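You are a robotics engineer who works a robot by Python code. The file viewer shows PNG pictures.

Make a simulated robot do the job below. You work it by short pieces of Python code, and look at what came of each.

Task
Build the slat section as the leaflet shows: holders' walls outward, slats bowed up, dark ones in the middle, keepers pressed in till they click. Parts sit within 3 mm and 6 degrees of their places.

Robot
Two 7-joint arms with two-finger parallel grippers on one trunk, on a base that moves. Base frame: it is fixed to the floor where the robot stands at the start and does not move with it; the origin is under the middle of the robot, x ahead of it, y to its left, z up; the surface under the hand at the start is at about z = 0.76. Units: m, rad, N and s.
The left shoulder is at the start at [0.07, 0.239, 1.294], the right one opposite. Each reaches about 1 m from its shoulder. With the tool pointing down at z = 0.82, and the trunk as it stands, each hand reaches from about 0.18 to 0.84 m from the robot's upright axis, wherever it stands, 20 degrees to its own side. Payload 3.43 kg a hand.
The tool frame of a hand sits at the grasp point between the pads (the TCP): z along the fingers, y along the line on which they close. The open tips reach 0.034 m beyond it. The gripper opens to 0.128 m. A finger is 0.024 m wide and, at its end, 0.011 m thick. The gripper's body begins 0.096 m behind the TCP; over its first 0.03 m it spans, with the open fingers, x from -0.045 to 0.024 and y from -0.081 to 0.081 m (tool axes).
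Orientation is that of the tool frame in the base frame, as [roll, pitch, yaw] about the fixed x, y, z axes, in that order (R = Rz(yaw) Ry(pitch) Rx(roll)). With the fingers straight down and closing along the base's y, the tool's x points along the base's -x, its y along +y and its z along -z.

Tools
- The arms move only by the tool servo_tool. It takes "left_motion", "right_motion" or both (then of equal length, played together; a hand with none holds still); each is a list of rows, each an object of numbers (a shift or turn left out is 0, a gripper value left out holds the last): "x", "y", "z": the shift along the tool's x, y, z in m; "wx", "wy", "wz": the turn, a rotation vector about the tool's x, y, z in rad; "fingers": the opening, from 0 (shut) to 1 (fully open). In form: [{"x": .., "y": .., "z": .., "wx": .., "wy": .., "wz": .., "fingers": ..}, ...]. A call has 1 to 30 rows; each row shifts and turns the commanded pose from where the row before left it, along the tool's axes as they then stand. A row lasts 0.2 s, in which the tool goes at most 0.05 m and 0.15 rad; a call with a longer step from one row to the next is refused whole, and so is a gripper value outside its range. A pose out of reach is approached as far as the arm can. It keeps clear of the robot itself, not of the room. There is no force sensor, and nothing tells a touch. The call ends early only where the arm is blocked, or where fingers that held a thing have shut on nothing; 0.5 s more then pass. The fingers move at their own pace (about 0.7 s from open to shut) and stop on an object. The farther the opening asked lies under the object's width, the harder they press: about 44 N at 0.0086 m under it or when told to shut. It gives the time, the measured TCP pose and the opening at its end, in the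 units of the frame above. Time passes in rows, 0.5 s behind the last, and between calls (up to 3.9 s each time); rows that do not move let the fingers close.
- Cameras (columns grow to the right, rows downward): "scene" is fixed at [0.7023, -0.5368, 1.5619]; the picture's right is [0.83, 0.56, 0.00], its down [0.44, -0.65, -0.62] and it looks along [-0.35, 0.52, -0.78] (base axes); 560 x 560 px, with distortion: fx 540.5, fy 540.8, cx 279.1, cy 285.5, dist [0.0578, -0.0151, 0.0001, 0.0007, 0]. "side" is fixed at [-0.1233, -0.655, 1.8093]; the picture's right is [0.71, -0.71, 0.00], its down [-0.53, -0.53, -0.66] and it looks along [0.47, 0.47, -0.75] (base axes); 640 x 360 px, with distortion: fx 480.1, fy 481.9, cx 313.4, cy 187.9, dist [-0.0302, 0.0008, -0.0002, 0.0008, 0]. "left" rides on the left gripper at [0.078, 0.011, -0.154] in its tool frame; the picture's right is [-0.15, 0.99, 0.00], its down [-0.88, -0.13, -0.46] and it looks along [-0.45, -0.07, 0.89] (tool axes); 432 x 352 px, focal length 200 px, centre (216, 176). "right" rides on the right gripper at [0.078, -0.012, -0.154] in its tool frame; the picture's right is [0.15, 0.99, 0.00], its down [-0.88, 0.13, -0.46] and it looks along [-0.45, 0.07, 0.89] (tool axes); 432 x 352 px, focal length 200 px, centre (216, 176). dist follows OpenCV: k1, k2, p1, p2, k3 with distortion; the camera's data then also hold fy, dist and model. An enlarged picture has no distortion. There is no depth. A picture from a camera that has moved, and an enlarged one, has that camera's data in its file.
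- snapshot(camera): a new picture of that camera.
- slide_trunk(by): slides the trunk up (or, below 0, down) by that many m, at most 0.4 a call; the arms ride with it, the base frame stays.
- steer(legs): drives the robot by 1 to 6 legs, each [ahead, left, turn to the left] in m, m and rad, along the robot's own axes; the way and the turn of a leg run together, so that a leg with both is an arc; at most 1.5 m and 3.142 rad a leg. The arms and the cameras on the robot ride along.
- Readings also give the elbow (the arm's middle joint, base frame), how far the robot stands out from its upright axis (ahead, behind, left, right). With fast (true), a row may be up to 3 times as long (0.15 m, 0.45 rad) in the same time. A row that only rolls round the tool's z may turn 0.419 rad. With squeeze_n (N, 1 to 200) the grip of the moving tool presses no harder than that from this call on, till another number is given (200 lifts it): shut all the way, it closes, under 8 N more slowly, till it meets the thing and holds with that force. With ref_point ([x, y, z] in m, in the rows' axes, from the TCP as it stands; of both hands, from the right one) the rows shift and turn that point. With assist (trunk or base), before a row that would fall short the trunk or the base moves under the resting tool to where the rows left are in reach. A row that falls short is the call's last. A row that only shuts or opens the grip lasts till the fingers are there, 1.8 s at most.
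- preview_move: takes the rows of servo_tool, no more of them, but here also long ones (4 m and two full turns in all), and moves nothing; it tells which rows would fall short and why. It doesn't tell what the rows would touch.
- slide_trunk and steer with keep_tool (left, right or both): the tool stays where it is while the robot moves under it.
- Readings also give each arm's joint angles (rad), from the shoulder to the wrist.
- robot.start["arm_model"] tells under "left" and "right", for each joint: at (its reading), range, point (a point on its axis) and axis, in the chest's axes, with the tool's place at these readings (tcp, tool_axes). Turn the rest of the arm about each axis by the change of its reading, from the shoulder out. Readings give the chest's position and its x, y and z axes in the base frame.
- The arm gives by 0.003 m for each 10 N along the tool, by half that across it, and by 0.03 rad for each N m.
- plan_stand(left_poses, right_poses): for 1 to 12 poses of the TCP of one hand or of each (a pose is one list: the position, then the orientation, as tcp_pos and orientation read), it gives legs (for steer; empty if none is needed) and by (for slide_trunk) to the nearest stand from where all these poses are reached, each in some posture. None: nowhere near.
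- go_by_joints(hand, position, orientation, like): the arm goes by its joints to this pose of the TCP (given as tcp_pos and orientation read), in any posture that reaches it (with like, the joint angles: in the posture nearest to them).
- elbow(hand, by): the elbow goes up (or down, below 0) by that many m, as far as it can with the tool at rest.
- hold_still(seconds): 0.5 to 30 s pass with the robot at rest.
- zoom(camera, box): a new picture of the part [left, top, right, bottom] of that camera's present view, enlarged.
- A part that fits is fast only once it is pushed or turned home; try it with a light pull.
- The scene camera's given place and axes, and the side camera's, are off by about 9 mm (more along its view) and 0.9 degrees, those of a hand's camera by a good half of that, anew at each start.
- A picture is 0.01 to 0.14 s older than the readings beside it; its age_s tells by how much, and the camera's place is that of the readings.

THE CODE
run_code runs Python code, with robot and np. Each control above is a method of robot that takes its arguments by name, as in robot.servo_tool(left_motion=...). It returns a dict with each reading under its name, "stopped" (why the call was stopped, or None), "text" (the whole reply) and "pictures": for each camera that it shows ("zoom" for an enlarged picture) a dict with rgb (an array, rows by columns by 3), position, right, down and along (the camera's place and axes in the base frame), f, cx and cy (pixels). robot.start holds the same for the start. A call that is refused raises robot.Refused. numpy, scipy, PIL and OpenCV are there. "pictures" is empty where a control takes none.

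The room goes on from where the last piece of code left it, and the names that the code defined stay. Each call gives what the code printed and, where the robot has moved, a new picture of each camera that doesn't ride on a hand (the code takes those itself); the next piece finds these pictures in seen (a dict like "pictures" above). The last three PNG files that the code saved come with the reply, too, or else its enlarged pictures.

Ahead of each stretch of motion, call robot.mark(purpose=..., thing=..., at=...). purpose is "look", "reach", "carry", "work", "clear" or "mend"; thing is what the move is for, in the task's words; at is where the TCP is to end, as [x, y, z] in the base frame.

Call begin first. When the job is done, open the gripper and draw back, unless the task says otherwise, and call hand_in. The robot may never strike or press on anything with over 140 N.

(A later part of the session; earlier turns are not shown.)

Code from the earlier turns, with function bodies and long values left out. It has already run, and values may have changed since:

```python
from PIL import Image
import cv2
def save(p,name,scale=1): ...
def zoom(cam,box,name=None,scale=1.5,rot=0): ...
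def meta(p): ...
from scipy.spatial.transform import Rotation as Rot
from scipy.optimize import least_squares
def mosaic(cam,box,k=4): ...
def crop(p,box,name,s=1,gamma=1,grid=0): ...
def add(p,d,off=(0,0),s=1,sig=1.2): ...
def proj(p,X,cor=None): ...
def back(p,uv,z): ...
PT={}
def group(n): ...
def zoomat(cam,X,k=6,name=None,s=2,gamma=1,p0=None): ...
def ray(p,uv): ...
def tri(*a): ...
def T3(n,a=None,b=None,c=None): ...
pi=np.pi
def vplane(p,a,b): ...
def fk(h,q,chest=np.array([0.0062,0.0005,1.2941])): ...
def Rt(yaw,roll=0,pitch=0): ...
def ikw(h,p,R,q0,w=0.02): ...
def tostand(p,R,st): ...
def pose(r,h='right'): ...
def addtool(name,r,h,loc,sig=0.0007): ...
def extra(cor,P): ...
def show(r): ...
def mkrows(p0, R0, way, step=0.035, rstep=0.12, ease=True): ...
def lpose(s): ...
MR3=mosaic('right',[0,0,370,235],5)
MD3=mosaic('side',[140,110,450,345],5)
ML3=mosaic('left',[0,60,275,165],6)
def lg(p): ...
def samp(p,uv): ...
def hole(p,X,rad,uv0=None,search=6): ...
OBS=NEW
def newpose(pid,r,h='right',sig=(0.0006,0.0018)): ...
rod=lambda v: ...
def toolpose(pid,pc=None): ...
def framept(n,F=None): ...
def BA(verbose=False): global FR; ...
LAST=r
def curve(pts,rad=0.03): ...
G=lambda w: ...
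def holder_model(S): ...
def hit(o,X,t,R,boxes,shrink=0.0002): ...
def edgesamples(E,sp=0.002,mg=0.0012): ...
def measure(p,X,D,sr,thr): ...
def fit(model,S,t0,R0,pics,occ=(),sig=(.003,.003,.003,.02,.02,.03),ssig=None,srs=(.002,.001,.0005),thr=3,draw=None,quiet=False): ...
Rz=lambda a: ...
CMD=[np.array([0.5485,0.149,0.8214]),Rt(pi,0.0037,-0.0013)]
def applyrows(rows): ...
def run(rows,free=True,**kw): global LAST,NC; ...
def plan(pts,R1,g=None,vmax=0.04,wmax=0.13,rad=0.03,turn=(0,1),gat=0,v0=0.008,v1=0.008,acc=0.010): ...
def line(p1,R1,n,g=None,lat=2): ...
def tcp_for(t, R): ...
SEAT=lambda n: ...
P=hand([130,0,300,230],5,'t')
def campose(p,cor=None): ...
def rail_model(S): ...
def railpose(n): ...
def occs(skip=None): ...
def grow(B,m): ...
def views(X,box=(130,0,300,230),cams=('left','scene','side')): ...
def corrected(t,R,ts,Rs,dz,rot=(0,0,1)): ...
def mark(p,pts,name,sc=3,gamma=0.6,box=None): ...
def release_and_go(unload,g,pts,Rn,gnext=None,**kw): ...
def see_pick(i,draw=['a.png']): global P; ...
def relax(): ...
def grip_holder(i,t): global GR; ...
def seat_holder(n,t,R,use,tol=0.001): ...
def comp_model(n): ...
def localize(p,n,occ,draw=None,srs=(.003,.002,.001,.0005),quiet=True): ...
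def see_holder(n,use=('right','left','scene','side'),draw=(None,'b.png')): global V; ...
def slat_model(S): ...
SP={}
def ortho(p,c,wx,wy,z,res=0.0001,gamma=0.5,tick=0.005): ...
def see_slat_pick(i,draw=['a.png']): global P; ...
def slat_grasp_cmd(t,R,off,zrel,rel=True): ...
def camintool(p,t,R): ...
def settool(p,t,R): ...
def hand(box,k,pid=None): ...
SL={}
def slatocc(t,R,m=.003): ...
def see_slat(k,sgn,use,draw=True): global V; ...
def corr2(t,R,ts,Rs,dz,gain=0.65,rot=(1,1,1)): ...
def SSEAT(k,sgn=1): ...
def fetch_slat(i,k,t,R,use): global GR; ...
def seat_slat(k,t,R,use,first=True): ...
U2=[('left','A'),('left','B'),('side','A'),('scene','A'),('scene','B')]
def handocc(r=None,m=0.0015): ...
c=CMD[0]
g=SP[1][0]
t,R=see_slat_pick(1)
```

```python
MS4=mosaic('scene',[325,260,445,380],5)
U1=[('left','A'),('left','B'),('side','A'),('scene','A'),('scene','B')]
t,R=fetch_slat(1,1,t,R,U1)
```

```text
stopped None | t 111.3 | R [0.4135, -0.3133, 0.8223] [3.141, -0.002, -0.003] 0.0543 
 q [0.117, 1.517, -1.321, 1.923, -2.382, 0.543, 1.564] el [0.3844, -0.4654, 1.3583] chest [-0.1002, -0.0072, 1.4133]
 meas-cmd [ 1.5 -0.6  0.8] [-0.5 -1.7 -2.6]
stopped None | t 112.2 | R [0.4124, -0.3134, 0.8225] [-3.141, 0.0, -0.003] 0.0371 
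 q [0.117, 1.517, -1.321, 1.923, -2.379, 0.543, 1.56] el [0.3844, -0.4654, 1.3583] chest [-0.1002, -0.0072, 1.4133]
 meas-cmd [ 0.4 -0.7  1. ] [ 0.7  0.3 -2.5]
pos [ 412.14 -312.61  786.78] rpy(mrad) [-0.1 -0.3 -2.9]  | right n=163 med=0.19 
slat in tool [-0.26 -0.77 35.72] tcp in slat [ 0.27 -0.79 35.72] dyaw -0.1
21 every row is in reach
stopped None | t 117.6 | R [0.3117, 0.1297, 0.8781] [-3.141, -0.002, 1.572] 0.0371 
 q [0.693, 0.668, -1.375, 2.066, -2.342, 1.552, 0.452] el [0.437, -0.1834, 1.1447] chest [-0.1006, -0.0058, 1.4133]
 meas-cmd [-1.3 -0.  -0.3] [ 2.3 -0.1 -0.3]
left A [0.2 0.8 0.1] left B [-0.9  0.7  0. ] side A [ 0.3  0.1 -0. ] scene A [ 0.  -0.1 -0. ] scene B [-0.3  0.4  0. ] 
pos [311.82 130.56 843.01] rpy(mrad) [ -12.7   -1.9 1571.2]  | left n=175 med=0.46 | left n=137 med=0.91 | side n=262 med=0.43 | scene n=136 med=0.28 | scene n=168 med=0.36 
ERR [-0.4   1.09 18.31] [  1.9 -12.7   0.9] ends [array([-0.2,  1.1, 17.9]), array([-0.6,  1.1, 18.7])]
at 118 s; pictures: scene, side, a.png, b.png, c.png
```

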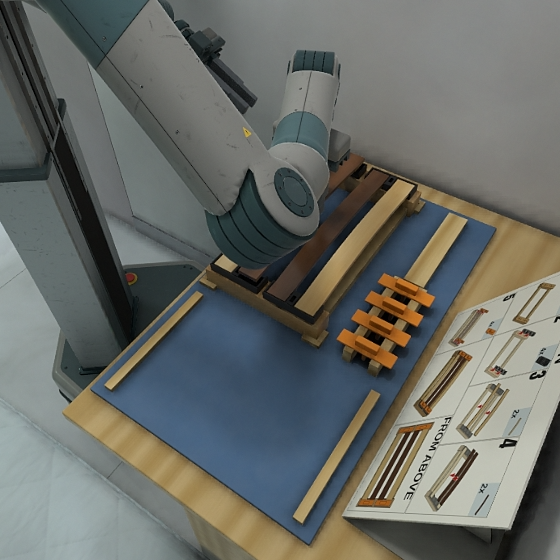

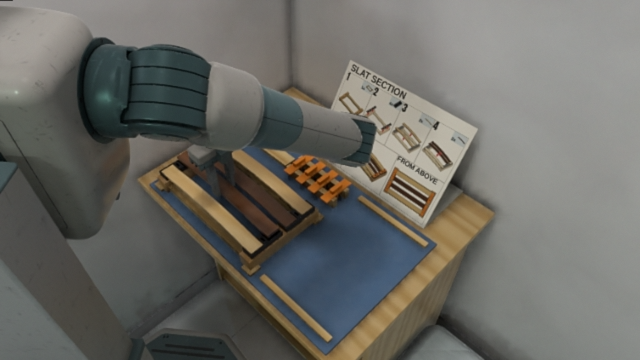

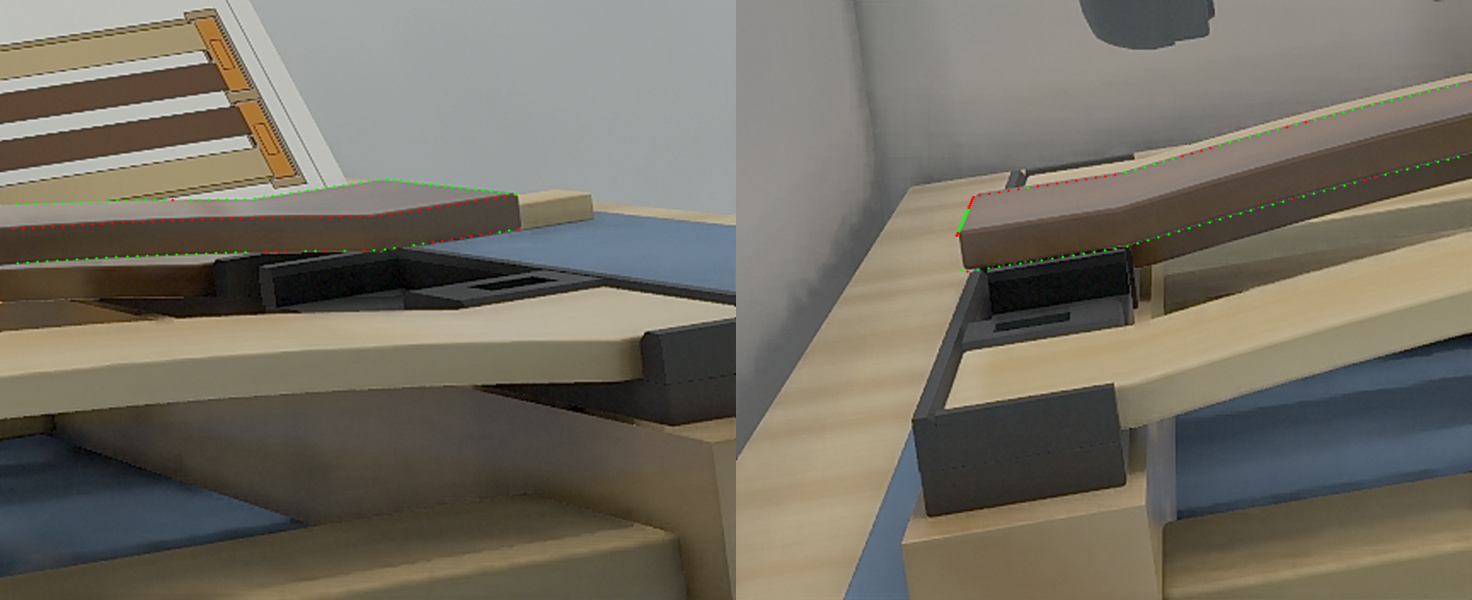

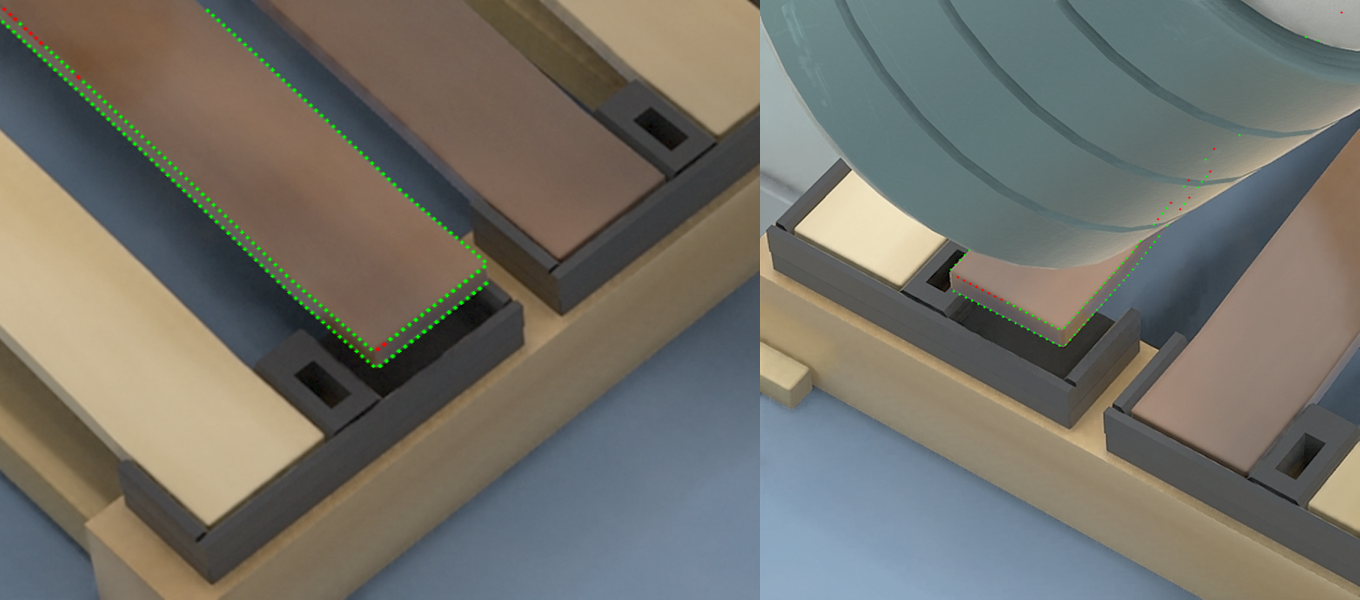

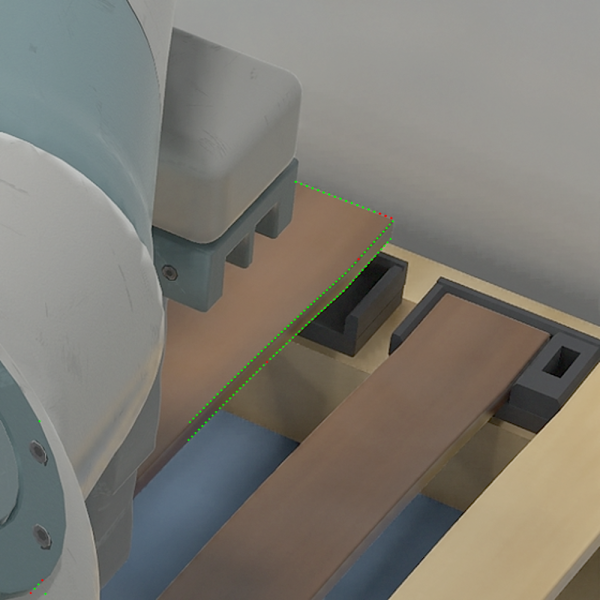

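```python
t,R=seat_slat(1,t,R,U1); SL[1]=(t,R)
def keeper_model(S):
    L,W,T,hl,hw,hh,px,py,pl=S
    B=[((-L,-W,-T),(L,W,0)),((-hl,-hw,0),(hl,hw,hh)),((-px,-py,-pl),(px,py,-T))]; E=[]
    def ring(l,w,z): return [((-l,-w,z),(l,-w,z)),((-l,w,z),(l,w,z)),((-l,-w,z),(-l,w,z)),((l,-w,z),(l,w,z))]
    E+=ring(L,W,0)+ring(L,W,-T)+ring(hl,hw,hh)+[((a*hl,b*hw,.001),(a*hl,b*hw,hh-.001)) for a in(-1,1) for b in(-1,1)]
    E+=[((a*px,b*py,-T-.001),(a*px,b*py,-pl+.001)) for a in(-1,1) for b in(-1,1)]
    return np.array(B),np.array(E)
KS=np.array([.0499,.013,.0027,.0197,.0058,.0155,.003,.007,.026]); KP={}; SS=[]
P2=[o[0] for o in OBS if o[0].get('pid')=='r2'][0]
for i in (1,2,3,4):
    c=np.mean([PT['K%d%s'%(i,k)] for k in('mm','mp','pm','pp')],0)+[0,0,.0005]
    t_,R_,S=fit(keeper_model,KS,c,Rz(0),[MS4,MD3,MR3,P2,ML3],[],sig=(.001,.001,.001,.002,.002,.01),ssig=[.0005]*8+[1e-6],srs=(.001,.0007,.0005)); KP[i]=(t_,R_); SS.append(S)
```

```text
stopped None | t 118.3 | R [0.313, 0.1293, 0.872] [-3.131, 0.003, 1.571] 0.0371 
 q [0.688, 0.668, -1.377, 2.042, -2.337, 1.536, 0.436] el [0.4359, -0.1874, 1.1434] chest [-0.1005, -0.0058, 1.4133]
 meas-cmd [-0.4  0.2  0.9] [-1.9  1.6 -0.7]
left A [ 0.3  0.7 -0. ] left B [-1.   0.8  0.1] side A [ 0.3  0.2 -0. ] scene A [ 0.  -0.1 -0. ] scene B [-0.3  0.4  0. ] 
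pos [312.63 129.23 835.92] rpy(mrad) [  11.1    4.  1571.2]  | left n=134 med=0.30 | left n=124 med=1.13 | side n=271 med=0.32 | scene n=152 med=0.38 | scene n=162 med=0.37 
ERR [ 0.41 -0.23 11.22] [-4.  11.1  0.8] ends [array([ 0.6, -0.2, 12. ]), array([ 0.2, -0.2, 10.4])]
stopped None | t 119.6 | R [0.3126, 0.1305, 0.8606] [-3.14, 0.0, 1.569] 0.0371 
 q [0.675, 0.661, -1.386, 2.021, -2.361, 1.518, 0.431] el [0.4308, -0.1846, 1.1358] chest [-0.1008, -0.0059, 1.4134]
 meas-cmd [-0.3  1.4  1.6] [-1.3 -0.7 -2.2]
left A [0.2 0.7 0.1] left B [-0.9  0.7  0.1] side A [ 0.4  0.3 -0. ] scene A [ 0.   0.2 -0. ] scene B [-0.3  0.4  0. ] 
pos [312.67 129.53 824.83] rpy(mrad) [ -13.4    1.  1570.3]  | left n=61 med=0.19 | left n=82 med=0.35 | side n=238 med=0.51 | scene n=122 med=0.32 | scene n=144 med=0.38 
ERR [0.46 0.06 0.13] [ -1.  -13.4  -0.1] ends [array([0.4, 0.1, 0.3]), array([ 0.5,  0.1, -0.1])]
pos [547.4  -60.   804.85] rpy(mrad) [ 0.7  1.1 -0.5]  | scene n=196 med=0.31 | side n=186 med=0.24 | right n=205 med=0.14 | right n=0 med=0.00 | left n=197 med=0.46 [49.94 12.89  3.06 19.48  6.   14.13  3.05  7.2  26.  ]
pos [547.35 -10.95 804.8 ] rpy(mrad) [-0.1  1.2 -0.7]  | scene n=196 med=0.24 | side n=187 med=0.22 | right n=210 med=0.22 | right n=158 med=0.47 | left n=197 med=0.50 [49.94 12.88  3.03 19.46  6.13 13.94  3.05  7.06 26.  ]
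pos [547.35  38.06 804.81] rpy(mrad) [ 1.2  0.5 -0.8]  | scene n=212 med=0.17 | side n=199 med=0.25 | right n=193 med=0.18 | right n=210 med=0.32 | left n=199 med=0.44 [49.94 12.84  2.98 19.53  6.14 13.82  3.08  7.02 26.  ]
pos [547.38  87.05 804.81] rpy(mrad) [ 0.7 -0.  -1. ]  | scene n=211 med=0.22 | side n=204 med=0.24 | right n=141 med=0.26 | right n=179 med=0.31 | left n=205 med=0.41 [49.97 12.87  2.82 19.57  6.13 13.99  3.06  6.93 26.  ]
at 120 s; pictures: scene, side, a.png, b.png, c.png
```

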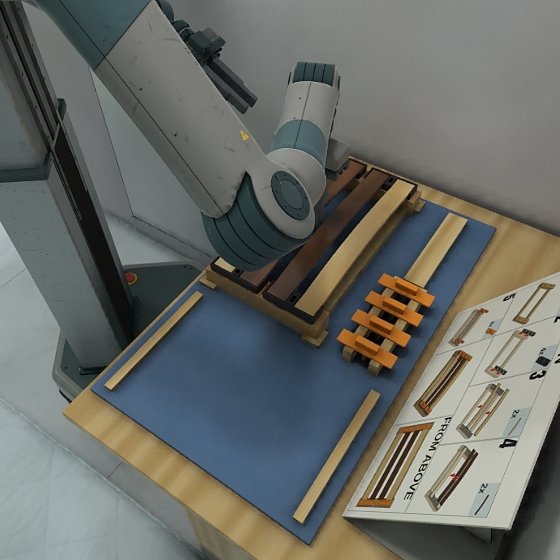

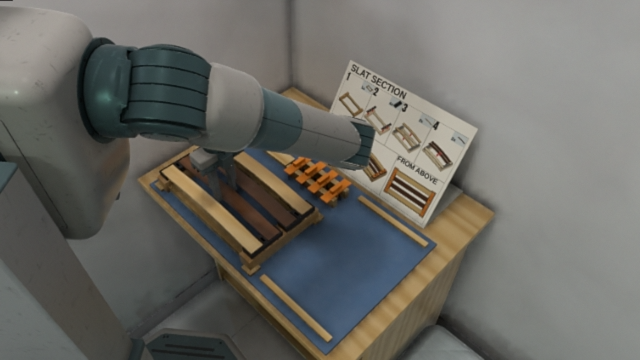

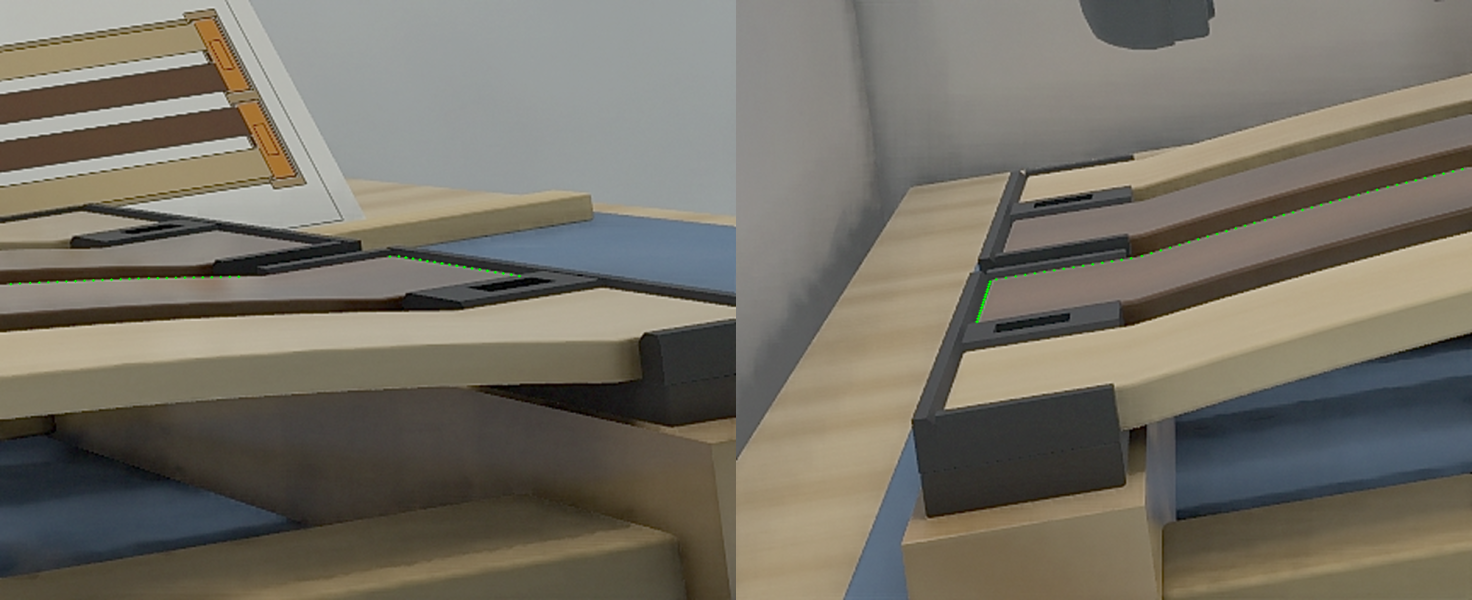

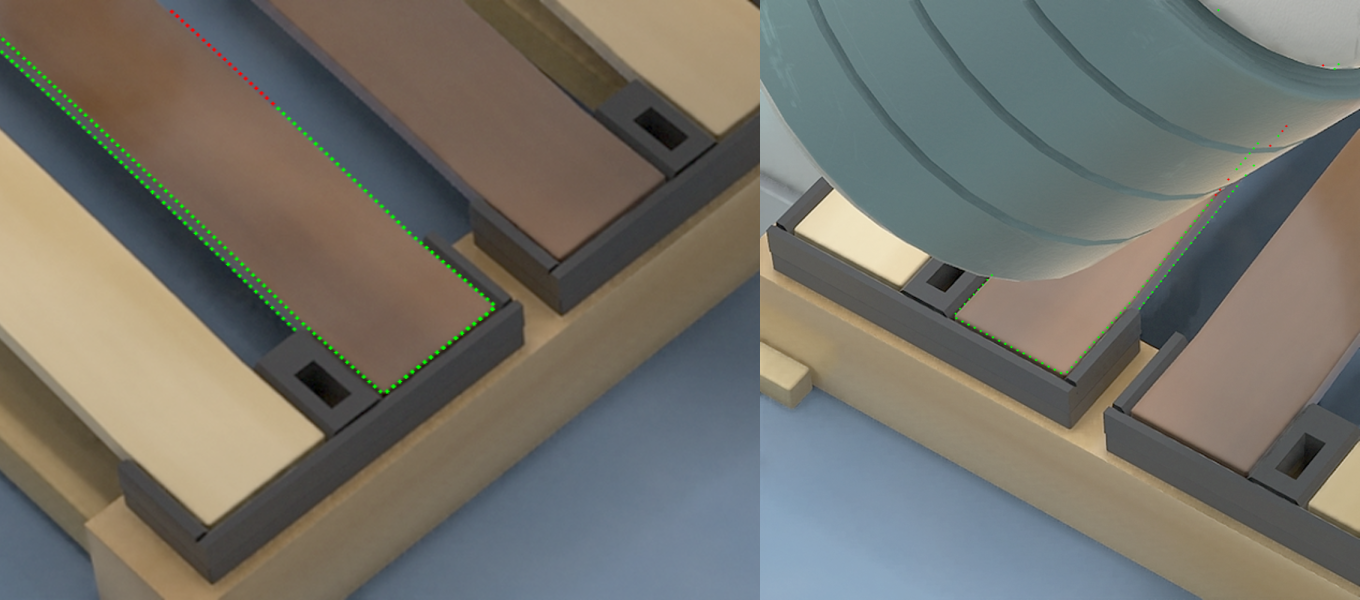

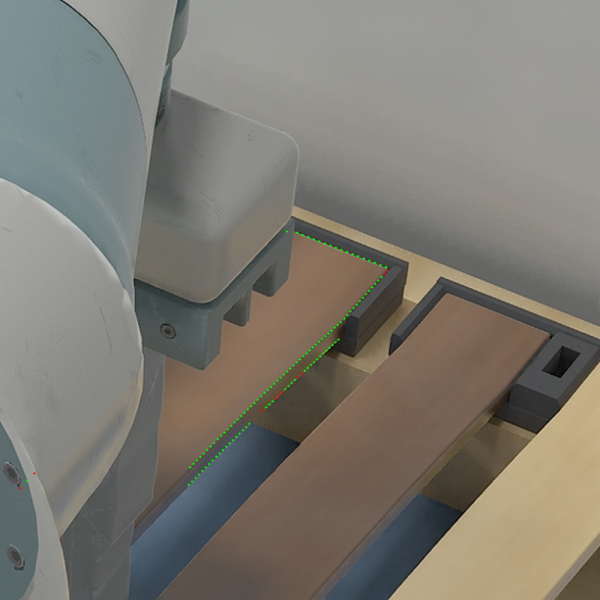

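```python
KS=np.mean(SS,0); KP={i:(KP[i][0],Rz(-0.0007)) for i in KP}
c=CMD[0]; g=KP[4][0]
release_and_go(0,G(0.0435),[[c[0],c[1],0.895],[g[0],g[1],0.89],[g[0],g[1],0.860]],Rt(pi),G(0.026),old='dark slat',new='keeper',rad=0.016,v0=0.004,v1=0.004,acc=0.008,turn=(0.1,0.92),wmax=0.145,gat=0.3)
def see_keeper_pick(i,draw=['a.png']):
    global P
    P=hand([150,60,290,230],5)
    t,R,_=fit(keeper_model,KS,*KP[i],[P],[handocc()],sig=(.002,.002,.001,.002,.002,.01),srs=(.003,.0015,.001,.0005),draw=draw)
    tt,RR=pose(LAST); print('in tool',np.round(RR.T@(t-tt)*1000,2)); return t,R
t,R=see_keeper_pick(4)
```

```text
stopped None | t 120.2 | R [0.3135, 0.1297, 0.8595] [-3.14, 0.0, 1.569] 0.0434 
 q [0.674, 0.661, -1.386, 2.018, -2.363, 1.515, 0.429] el [0.4306, -0.1848, 1.1373] chest [-0.1006, -0.0058, 1.4133]
 meas-cmd [0.6 0.6 0.5] [-1.3 -0.7 -2.2]
16 rows
stopped None | t 123.8 | R [0.5462, 0.0863, 0.8602] [-3.141, 0.002, 3.141] 0.0265 
 q [0.993, 0.848, -1.564, 1.574, -1.983, 1.157, -1.641] el [0.4931, -0.2142, 1.2475] chest [-0.1011, -0.0049, 1.4135]
 meas-cmd [-1.2 -0.7  0.2] [-0.6 -2.  -0.6]
pos [548.3   86.91 804.96] rpy(mrad) [ 0.1 -0.  -4. ]  | right n=17 med=0.06 
in tool [-1.99  0.65 55.24]
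at 124 s; pictures: scene, side, a.png
```

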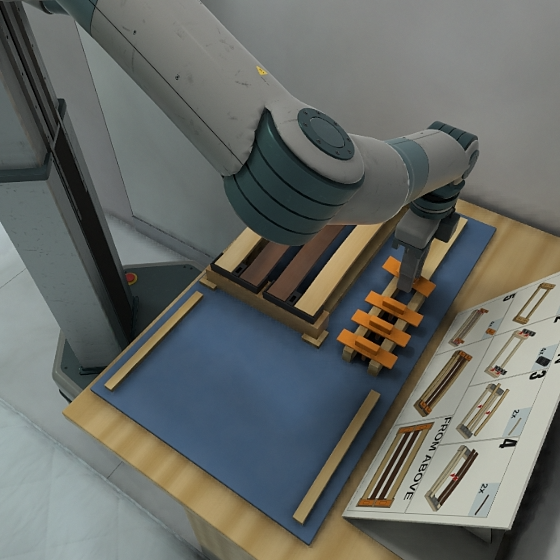

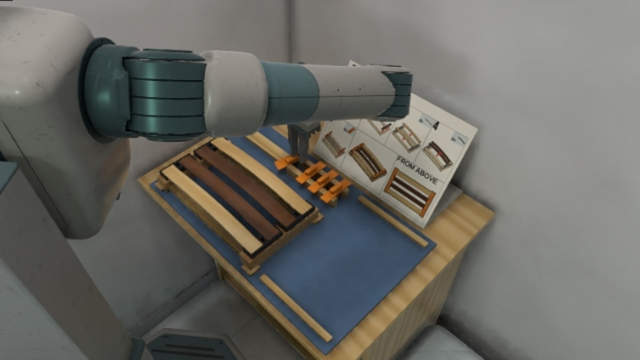

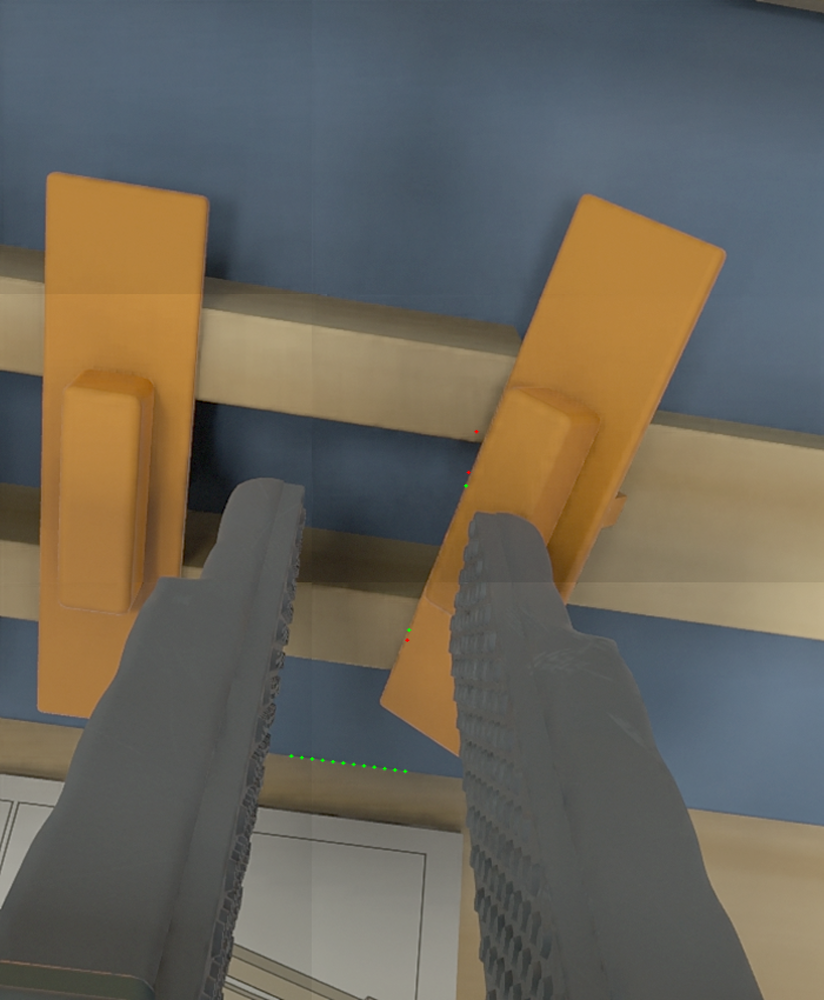

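```python
X=[0.547,0.105,0.80]
KA=zoomat('scene',X,6,'a.png',2,0.7); KB=zoomat('side',X,7,'b.png',2,0.7); KC=zoomat('left',X,6); Image.fromarray(cv2.resize((255*(KC['rgb'][::-1,::-1]/255.)**0.7).astype(np.uint8),None,fx=2.5,fy=2.5,interpolation=cv2.INTER_CUBIC)).save('c.png')
```

```text
at 124 s; pictures: a.png, b.png, c.png
```

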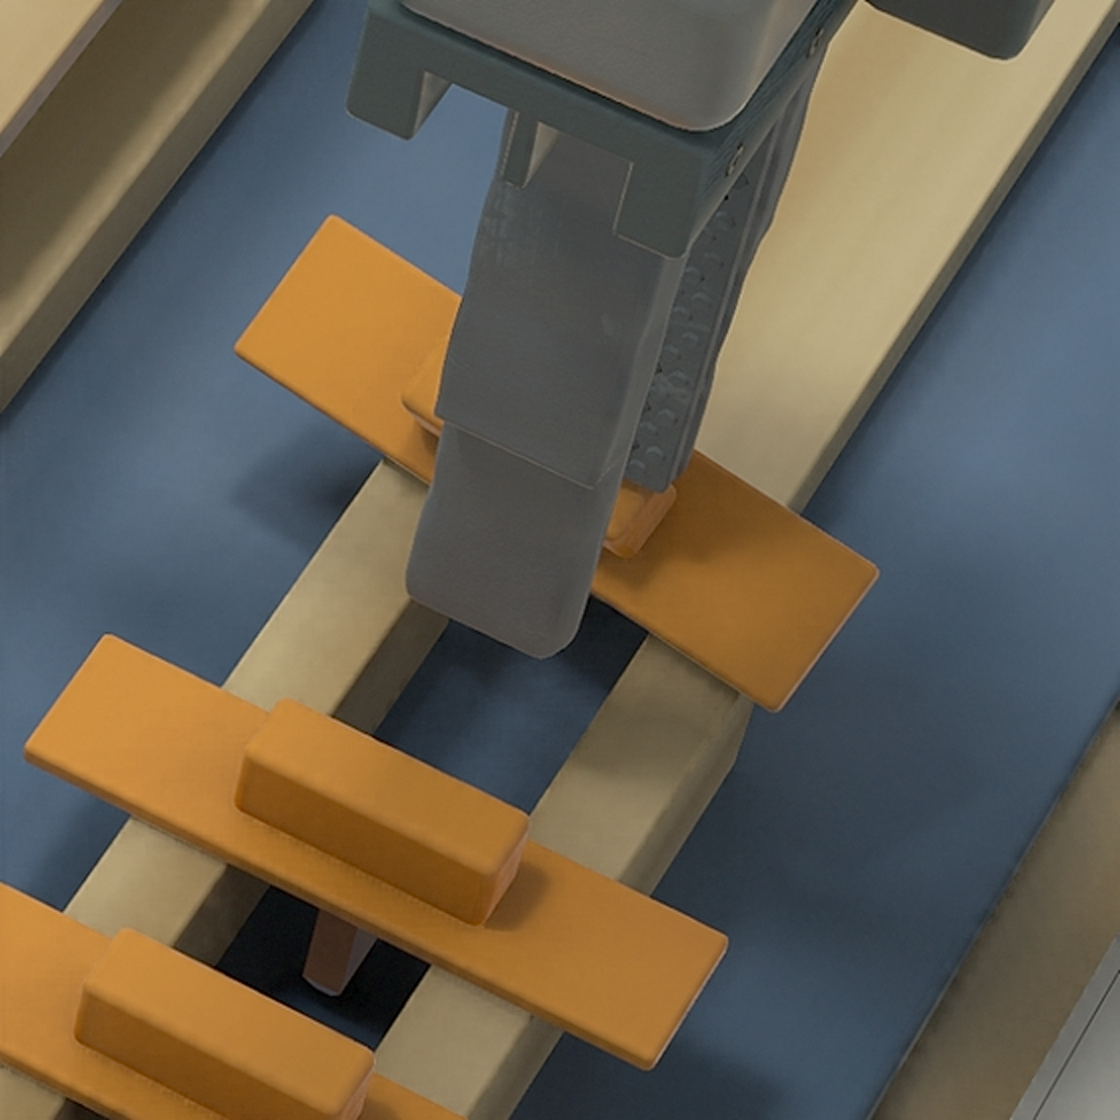

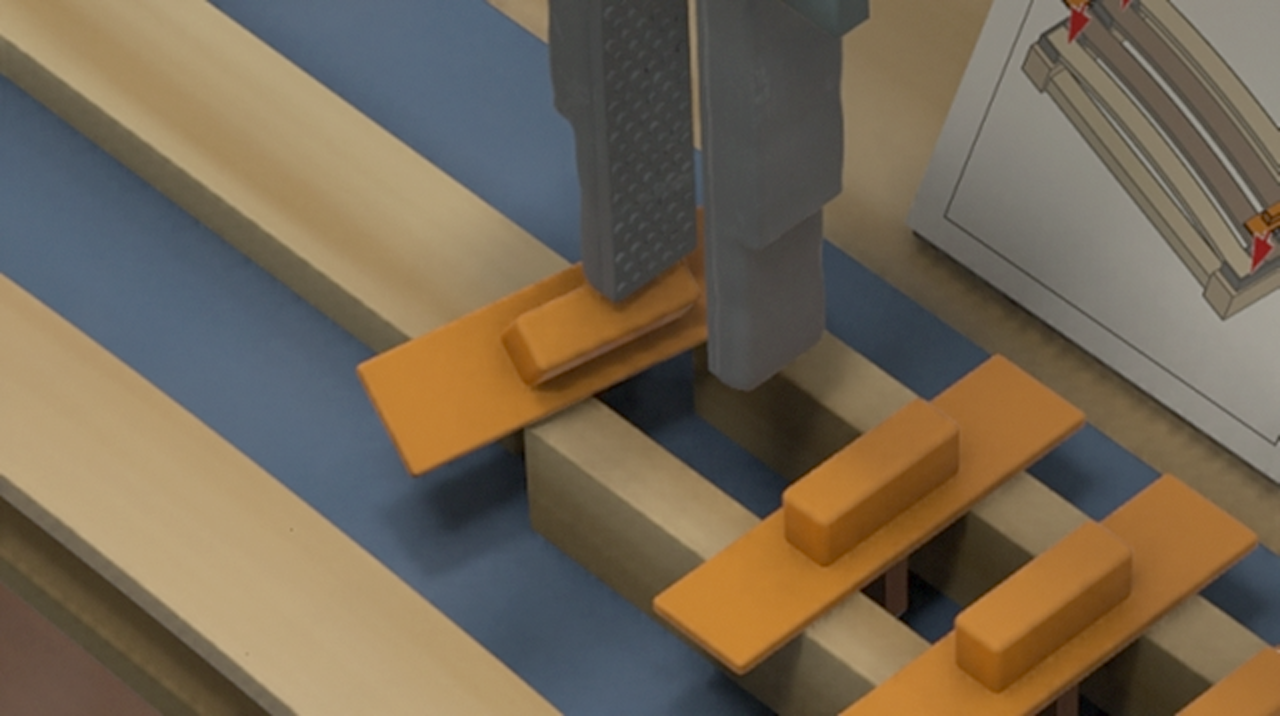

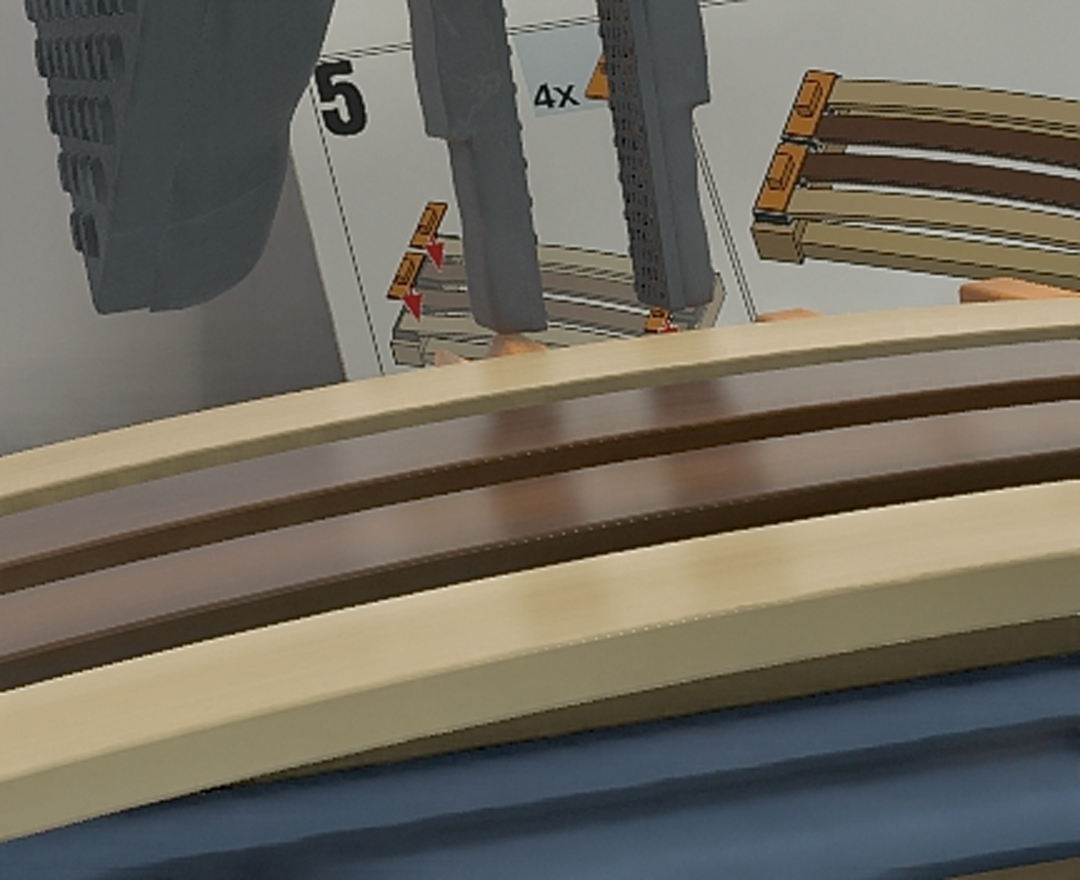

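```python
k_=1000/850
cor_=[(KA,(-1,-1),(233/2,351/2)),(KA,(-1,1),(331/2,213/2)),(KA,(1,1),(881/2,571/2)),(KA,(1,-1),(777/2,712/2)),(KB,(-1,-1),(206,238)),(KB,(-1,1),(178.5,184)),(P,(-1,-1),(585/k_,193/k_)),(P,(-1,1),(727/k_,250/k_)),(P,(1,-1),(379/k_,704/k_))]
s=least_squares(lambda x:np.concatenate([proj(p,x[:3]+rod(x[3:])@[a*.05,b*.013,-.001])-uv for p,(a,b),uv in cor_]),[.547,.11,.81,.5,0,-.2],x_scale=[.001]*3+[.02]*3); print(s.x,np.round(s.fun,1))
t,R,_=fit(keeper_model,KS,s.x[:3],rod(s.x[3:]),[P,KA,KB],[handocc()],sig=(.002,.002,.002,.05,.02,.02),srs=(.0015,.001,.0005),draw=['a.png','b.png','c.png'])
print('peg tip',t+R@[0,0,-.028],'handle top',t+R@[0,0,.014],'z axis',R[:,2])
```

```text
[ 0.53765678  0.1109932   0.81235289  0.58559702 -0.04927222 -0.18217337] [-4.4 -0.4 -2.7 -0.5 -2.9 -0.7 -4.3  0.9  1.8  2.2 -0.1  0.6  0.   2.3  1.2  4.3  2.9  3. ]
pos [536.96 110.37 814.1 ] rpy(mrad) [ 589.8    2.5 -191.9]  | right n=92 med=0.28 | scene n=70 med=0.56 | side n=137 med=0.40 
peg tip [0.53986943 0.12567112 0.79082642] handle top [0.53550152 0.10272125 0.8257295 ] z axis [-0.10399805 -0.54642548  0.83102563]
at 124 s; pictures: a.png, b.png, c.png
```

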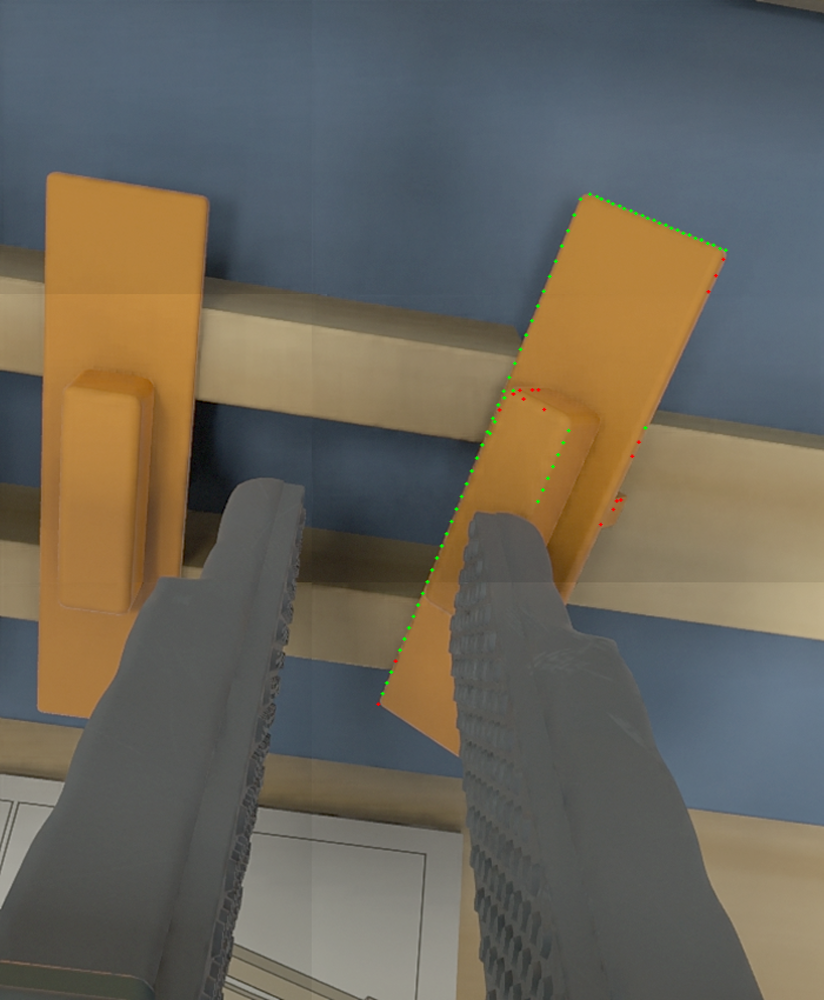

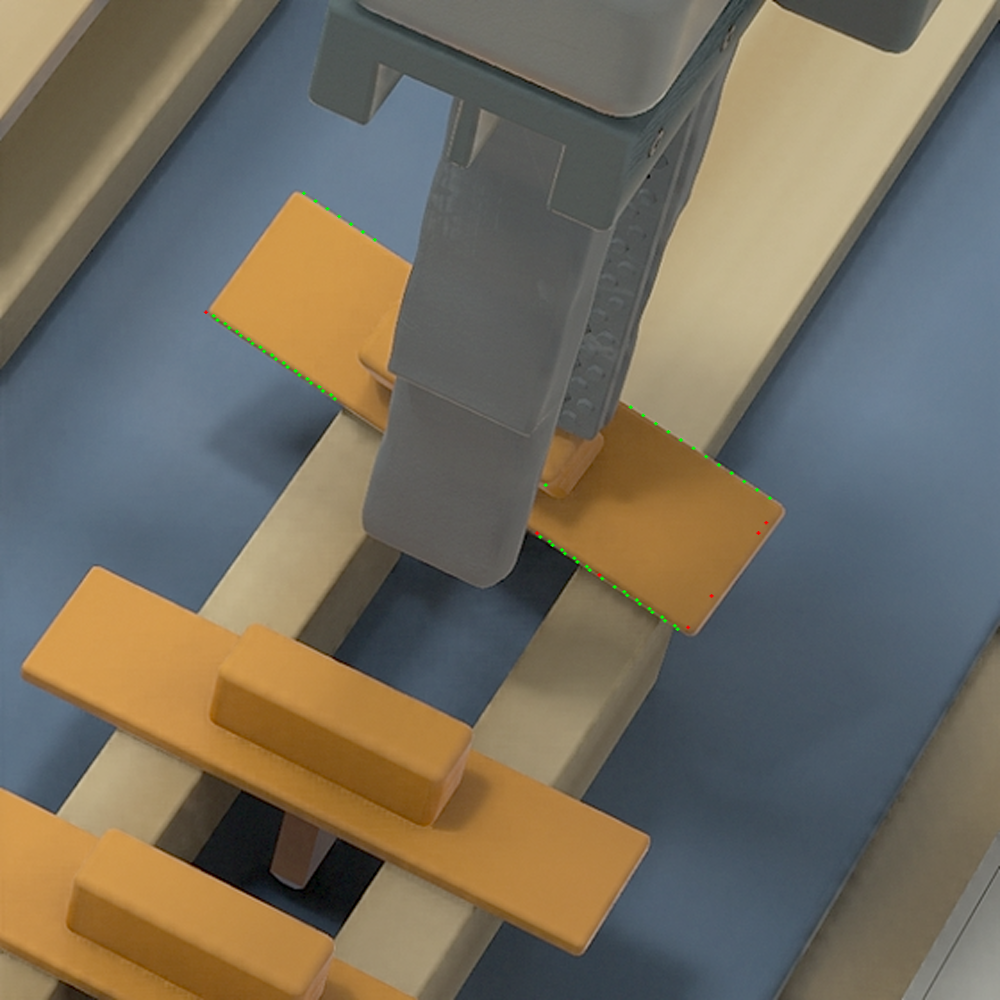

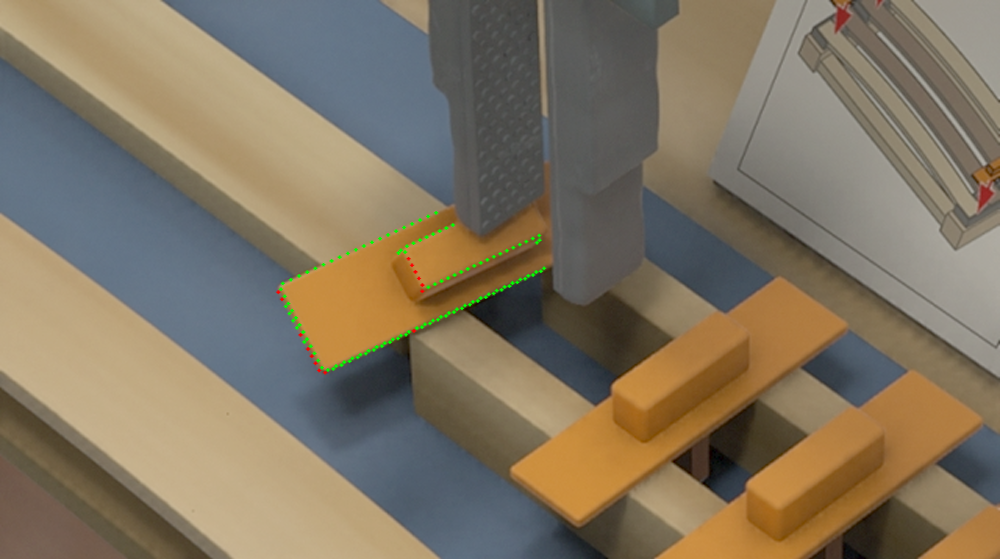

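```python
Pn=hand([150,60,290,230],5); KA2=zoomat('scene',X,6); KB2=zoomat('side',X,7)
print([p['age_s'] for p in (P,Pn,KA,KA2,KB,KB2)],np.abs(Pn['rgb'].astype(int)-P['rgb']).mean(),np.abs(KA2['rgb'].astype(int)-KA['rgb']).mean())
# tie each view to the unmoved neighbour keeper
for p in (Pn,KA2,KB2):
    t_,R_,_=fit(keeper_model,KS,*KP[3],[p],[handocc()],sig=(.001,.001,.0007,.0003,.0003,.002),srs=(.002,.001,.0005))
    o,Rc=campose(p); D=KP[3][1]@R_.T; p['_loc']=(KP[3][0]+D@(o-t_),D@Rc)
for pp_ in ([Pn],[KA2,KB2],[Pn,KA2,KB2]):
    t,R,_=fit(keeper_model,KS,s.x[:3],rod(s.x[3:]),pp_,[handocc()],sig=(.002,.002,.002,.05,.03,.02),srs=(.003,.002,.0015,.001,.0005),draw=['a.png','b.png','c.png'])
print('peg tip',t+R@[0,-.006,-.028],'handle corner',t+R@[0.01,0.006,.014],'low edge',t+R@[-.02,-.013,-.003],t+R@[.035,-.013,-.003])
```

```text
[0.015, 0.015, 0.042, 0.042, 0.058, 0.058] 3.486670588235294 0.799345238095238
pos [545.82  37.06 805.14] rpy(mrad) [ 0.  -0.  -1.6]  | right n=128 med=0.40 
pos [547.44  37.95 804.84] rpy(mrad) [ 0.  0. -1.]  | scene n=196 med=0.31 
pos [547.49  38.37 804.65] rpy(mrad) [ 0.   0.  -0.9]  | side n=212 med=0.19 
pos [538.55 111.69 810.91] rpy(mrad) [ 616.6   -3.9 -192. ]  | right n=149 med=0.26 
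pos [538.33 111.92 811.7 ] rpy(mrad) [ 713.2   -0.1 -193. ]  | scene n=125 med=0.45 | side n=157 med=0.34 
pos [538.48 111.64 812.16] rpy(mrad) [ 588.1    2.8 -190.3]  | right n=114 med=0.37 | scene n=101 med=0.44 | side n=135 med=0.30 
peg tip [0.54040547 0.12200369 0.7855392 ] handle corner [0.54781776 0.10701267 0.82711236] low edge [0.51708649 0.10644068 0.80251029] [0.57109288 0.09603463 0.80235855]
at 124 s; pictures: a.png, b.png, c.png
```

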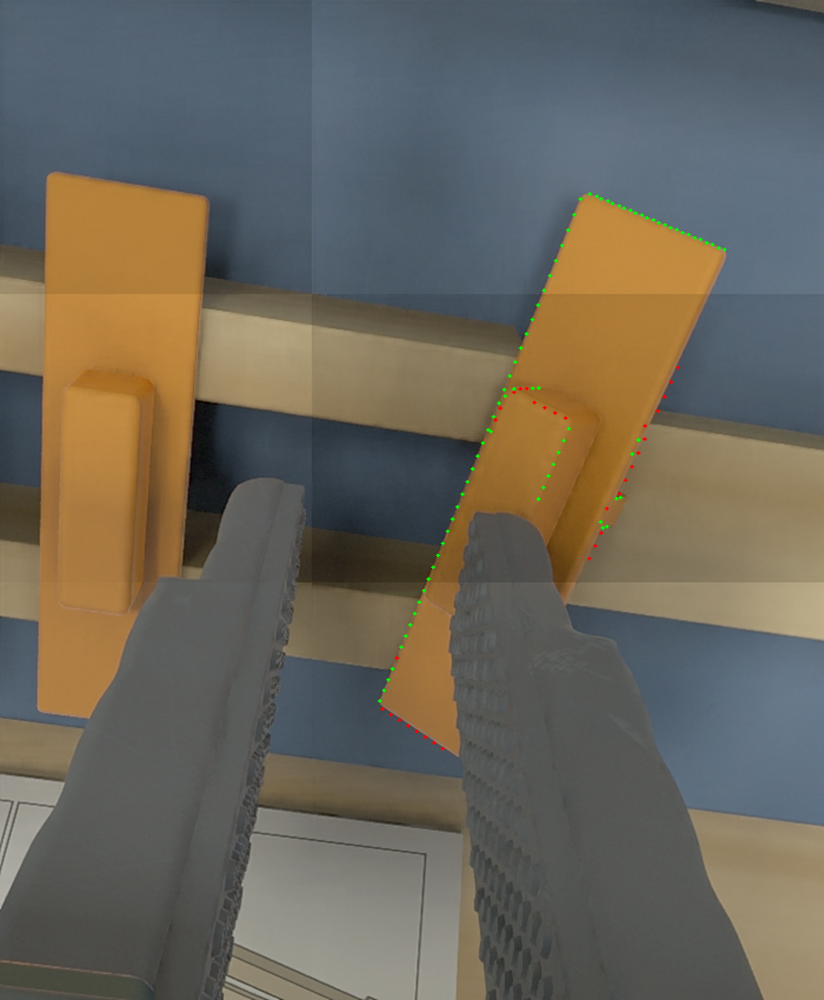

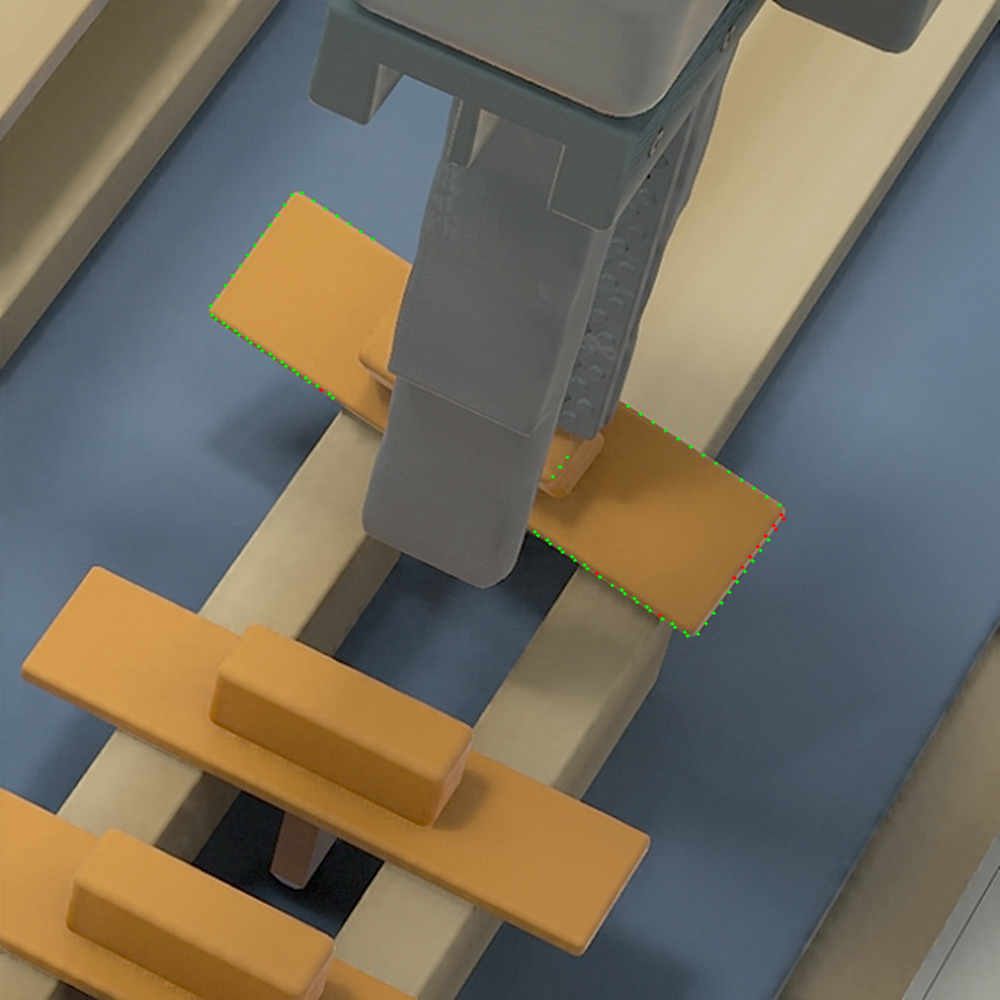

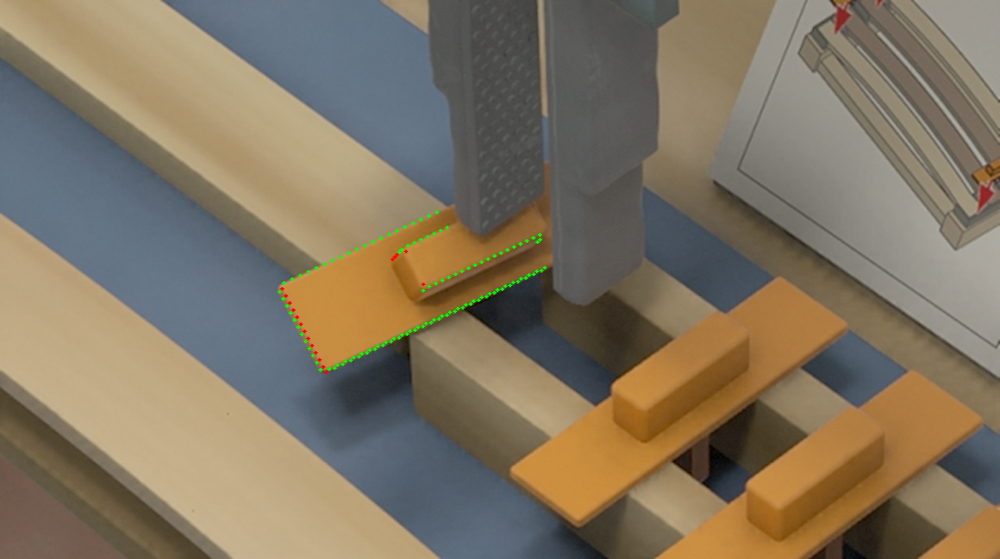

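```python
KP[4]=(np.array([0.5385,0.1117,0.8117]),Rot.from_euler('xyz',[0.615,0,-0.1915]).as_matrix())
tk,Rk=KP[4]; Rg=Rk@Rt(pi); pg=tk+Rk@[-0.0005,0.001,0.056]; c=CMD[0]
robot.mark(purpose='mend',thing='keeper',at=(tk+Rk@[0,0,0.039]).tolist())
rows=mkrows(*CMD,[(c+[0,0,0.007],CMD[1],None),((c+pg)/2+[0,0,0.008],CMD[1]@rod(Rot.from_matrix(CMD[1].T@Rg).as_rotvec()*0.55),None),(pg,Rg,G(0.021))],rstep=0.09)
pv=robot.preview_move(right_motion=rows)['text']; print(len(rows),pv)
if pv.startswith('every'):
    run(rows)
    P=hand([150,60,290,230],5); KA=zoomat('scene',X,6); KB=zoomat('side',X,7)
    t,R,_=fit(keeper_model,KS,*KP[4],[KA,KB],[handocc()],sig=(.002,.002,.002,.03,.02,.02),srs=(.003,.0015,.001,.0005),draw=['b.png','c.png'])
    t,R,_=fit(keeper_model,KS,*KP[4],[P],[handocc()],sig=(.002,.002,.002,.05,.01,.02),srs=(.003,.0015,.001,.0005),draw=['a.png'])
    tt,RR=pose(LAST); print('in tool',np.round(RR.T@(t-tt)*1000,2))
```

```text
9 every row is in reach
stopped None | t 126.7 | R [0.5327, 0.0814, 0.8585] [2.529, 0.0, 2.954] 0.0214 
 q [0.672, 1.077, -1.393, 1.74, -2.244, 0.442, -1.401] el [0.4498, -0.3286, 1.2348] chest [-0.0989, -0.0055, 1.4124]
 meas-cmd [0.7 0.5 0.5] [-2.4  0.5  3.9]
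pos [538.1  111.86 812.87] rpy(mrad) [ 709.1   10.5 -193.8]  | scene n=17 med=0.74 | side n=60 med=0.79 
pos [536.36 111.72 813.11] rpy(mrad) [ 614.    -7.9 -193.5]  | right n=32 med=0.66 
in tool [ 2.06 -1.17 54.66]
at 127 s; pictures: scene, side, b.png, c.png, a.png
```

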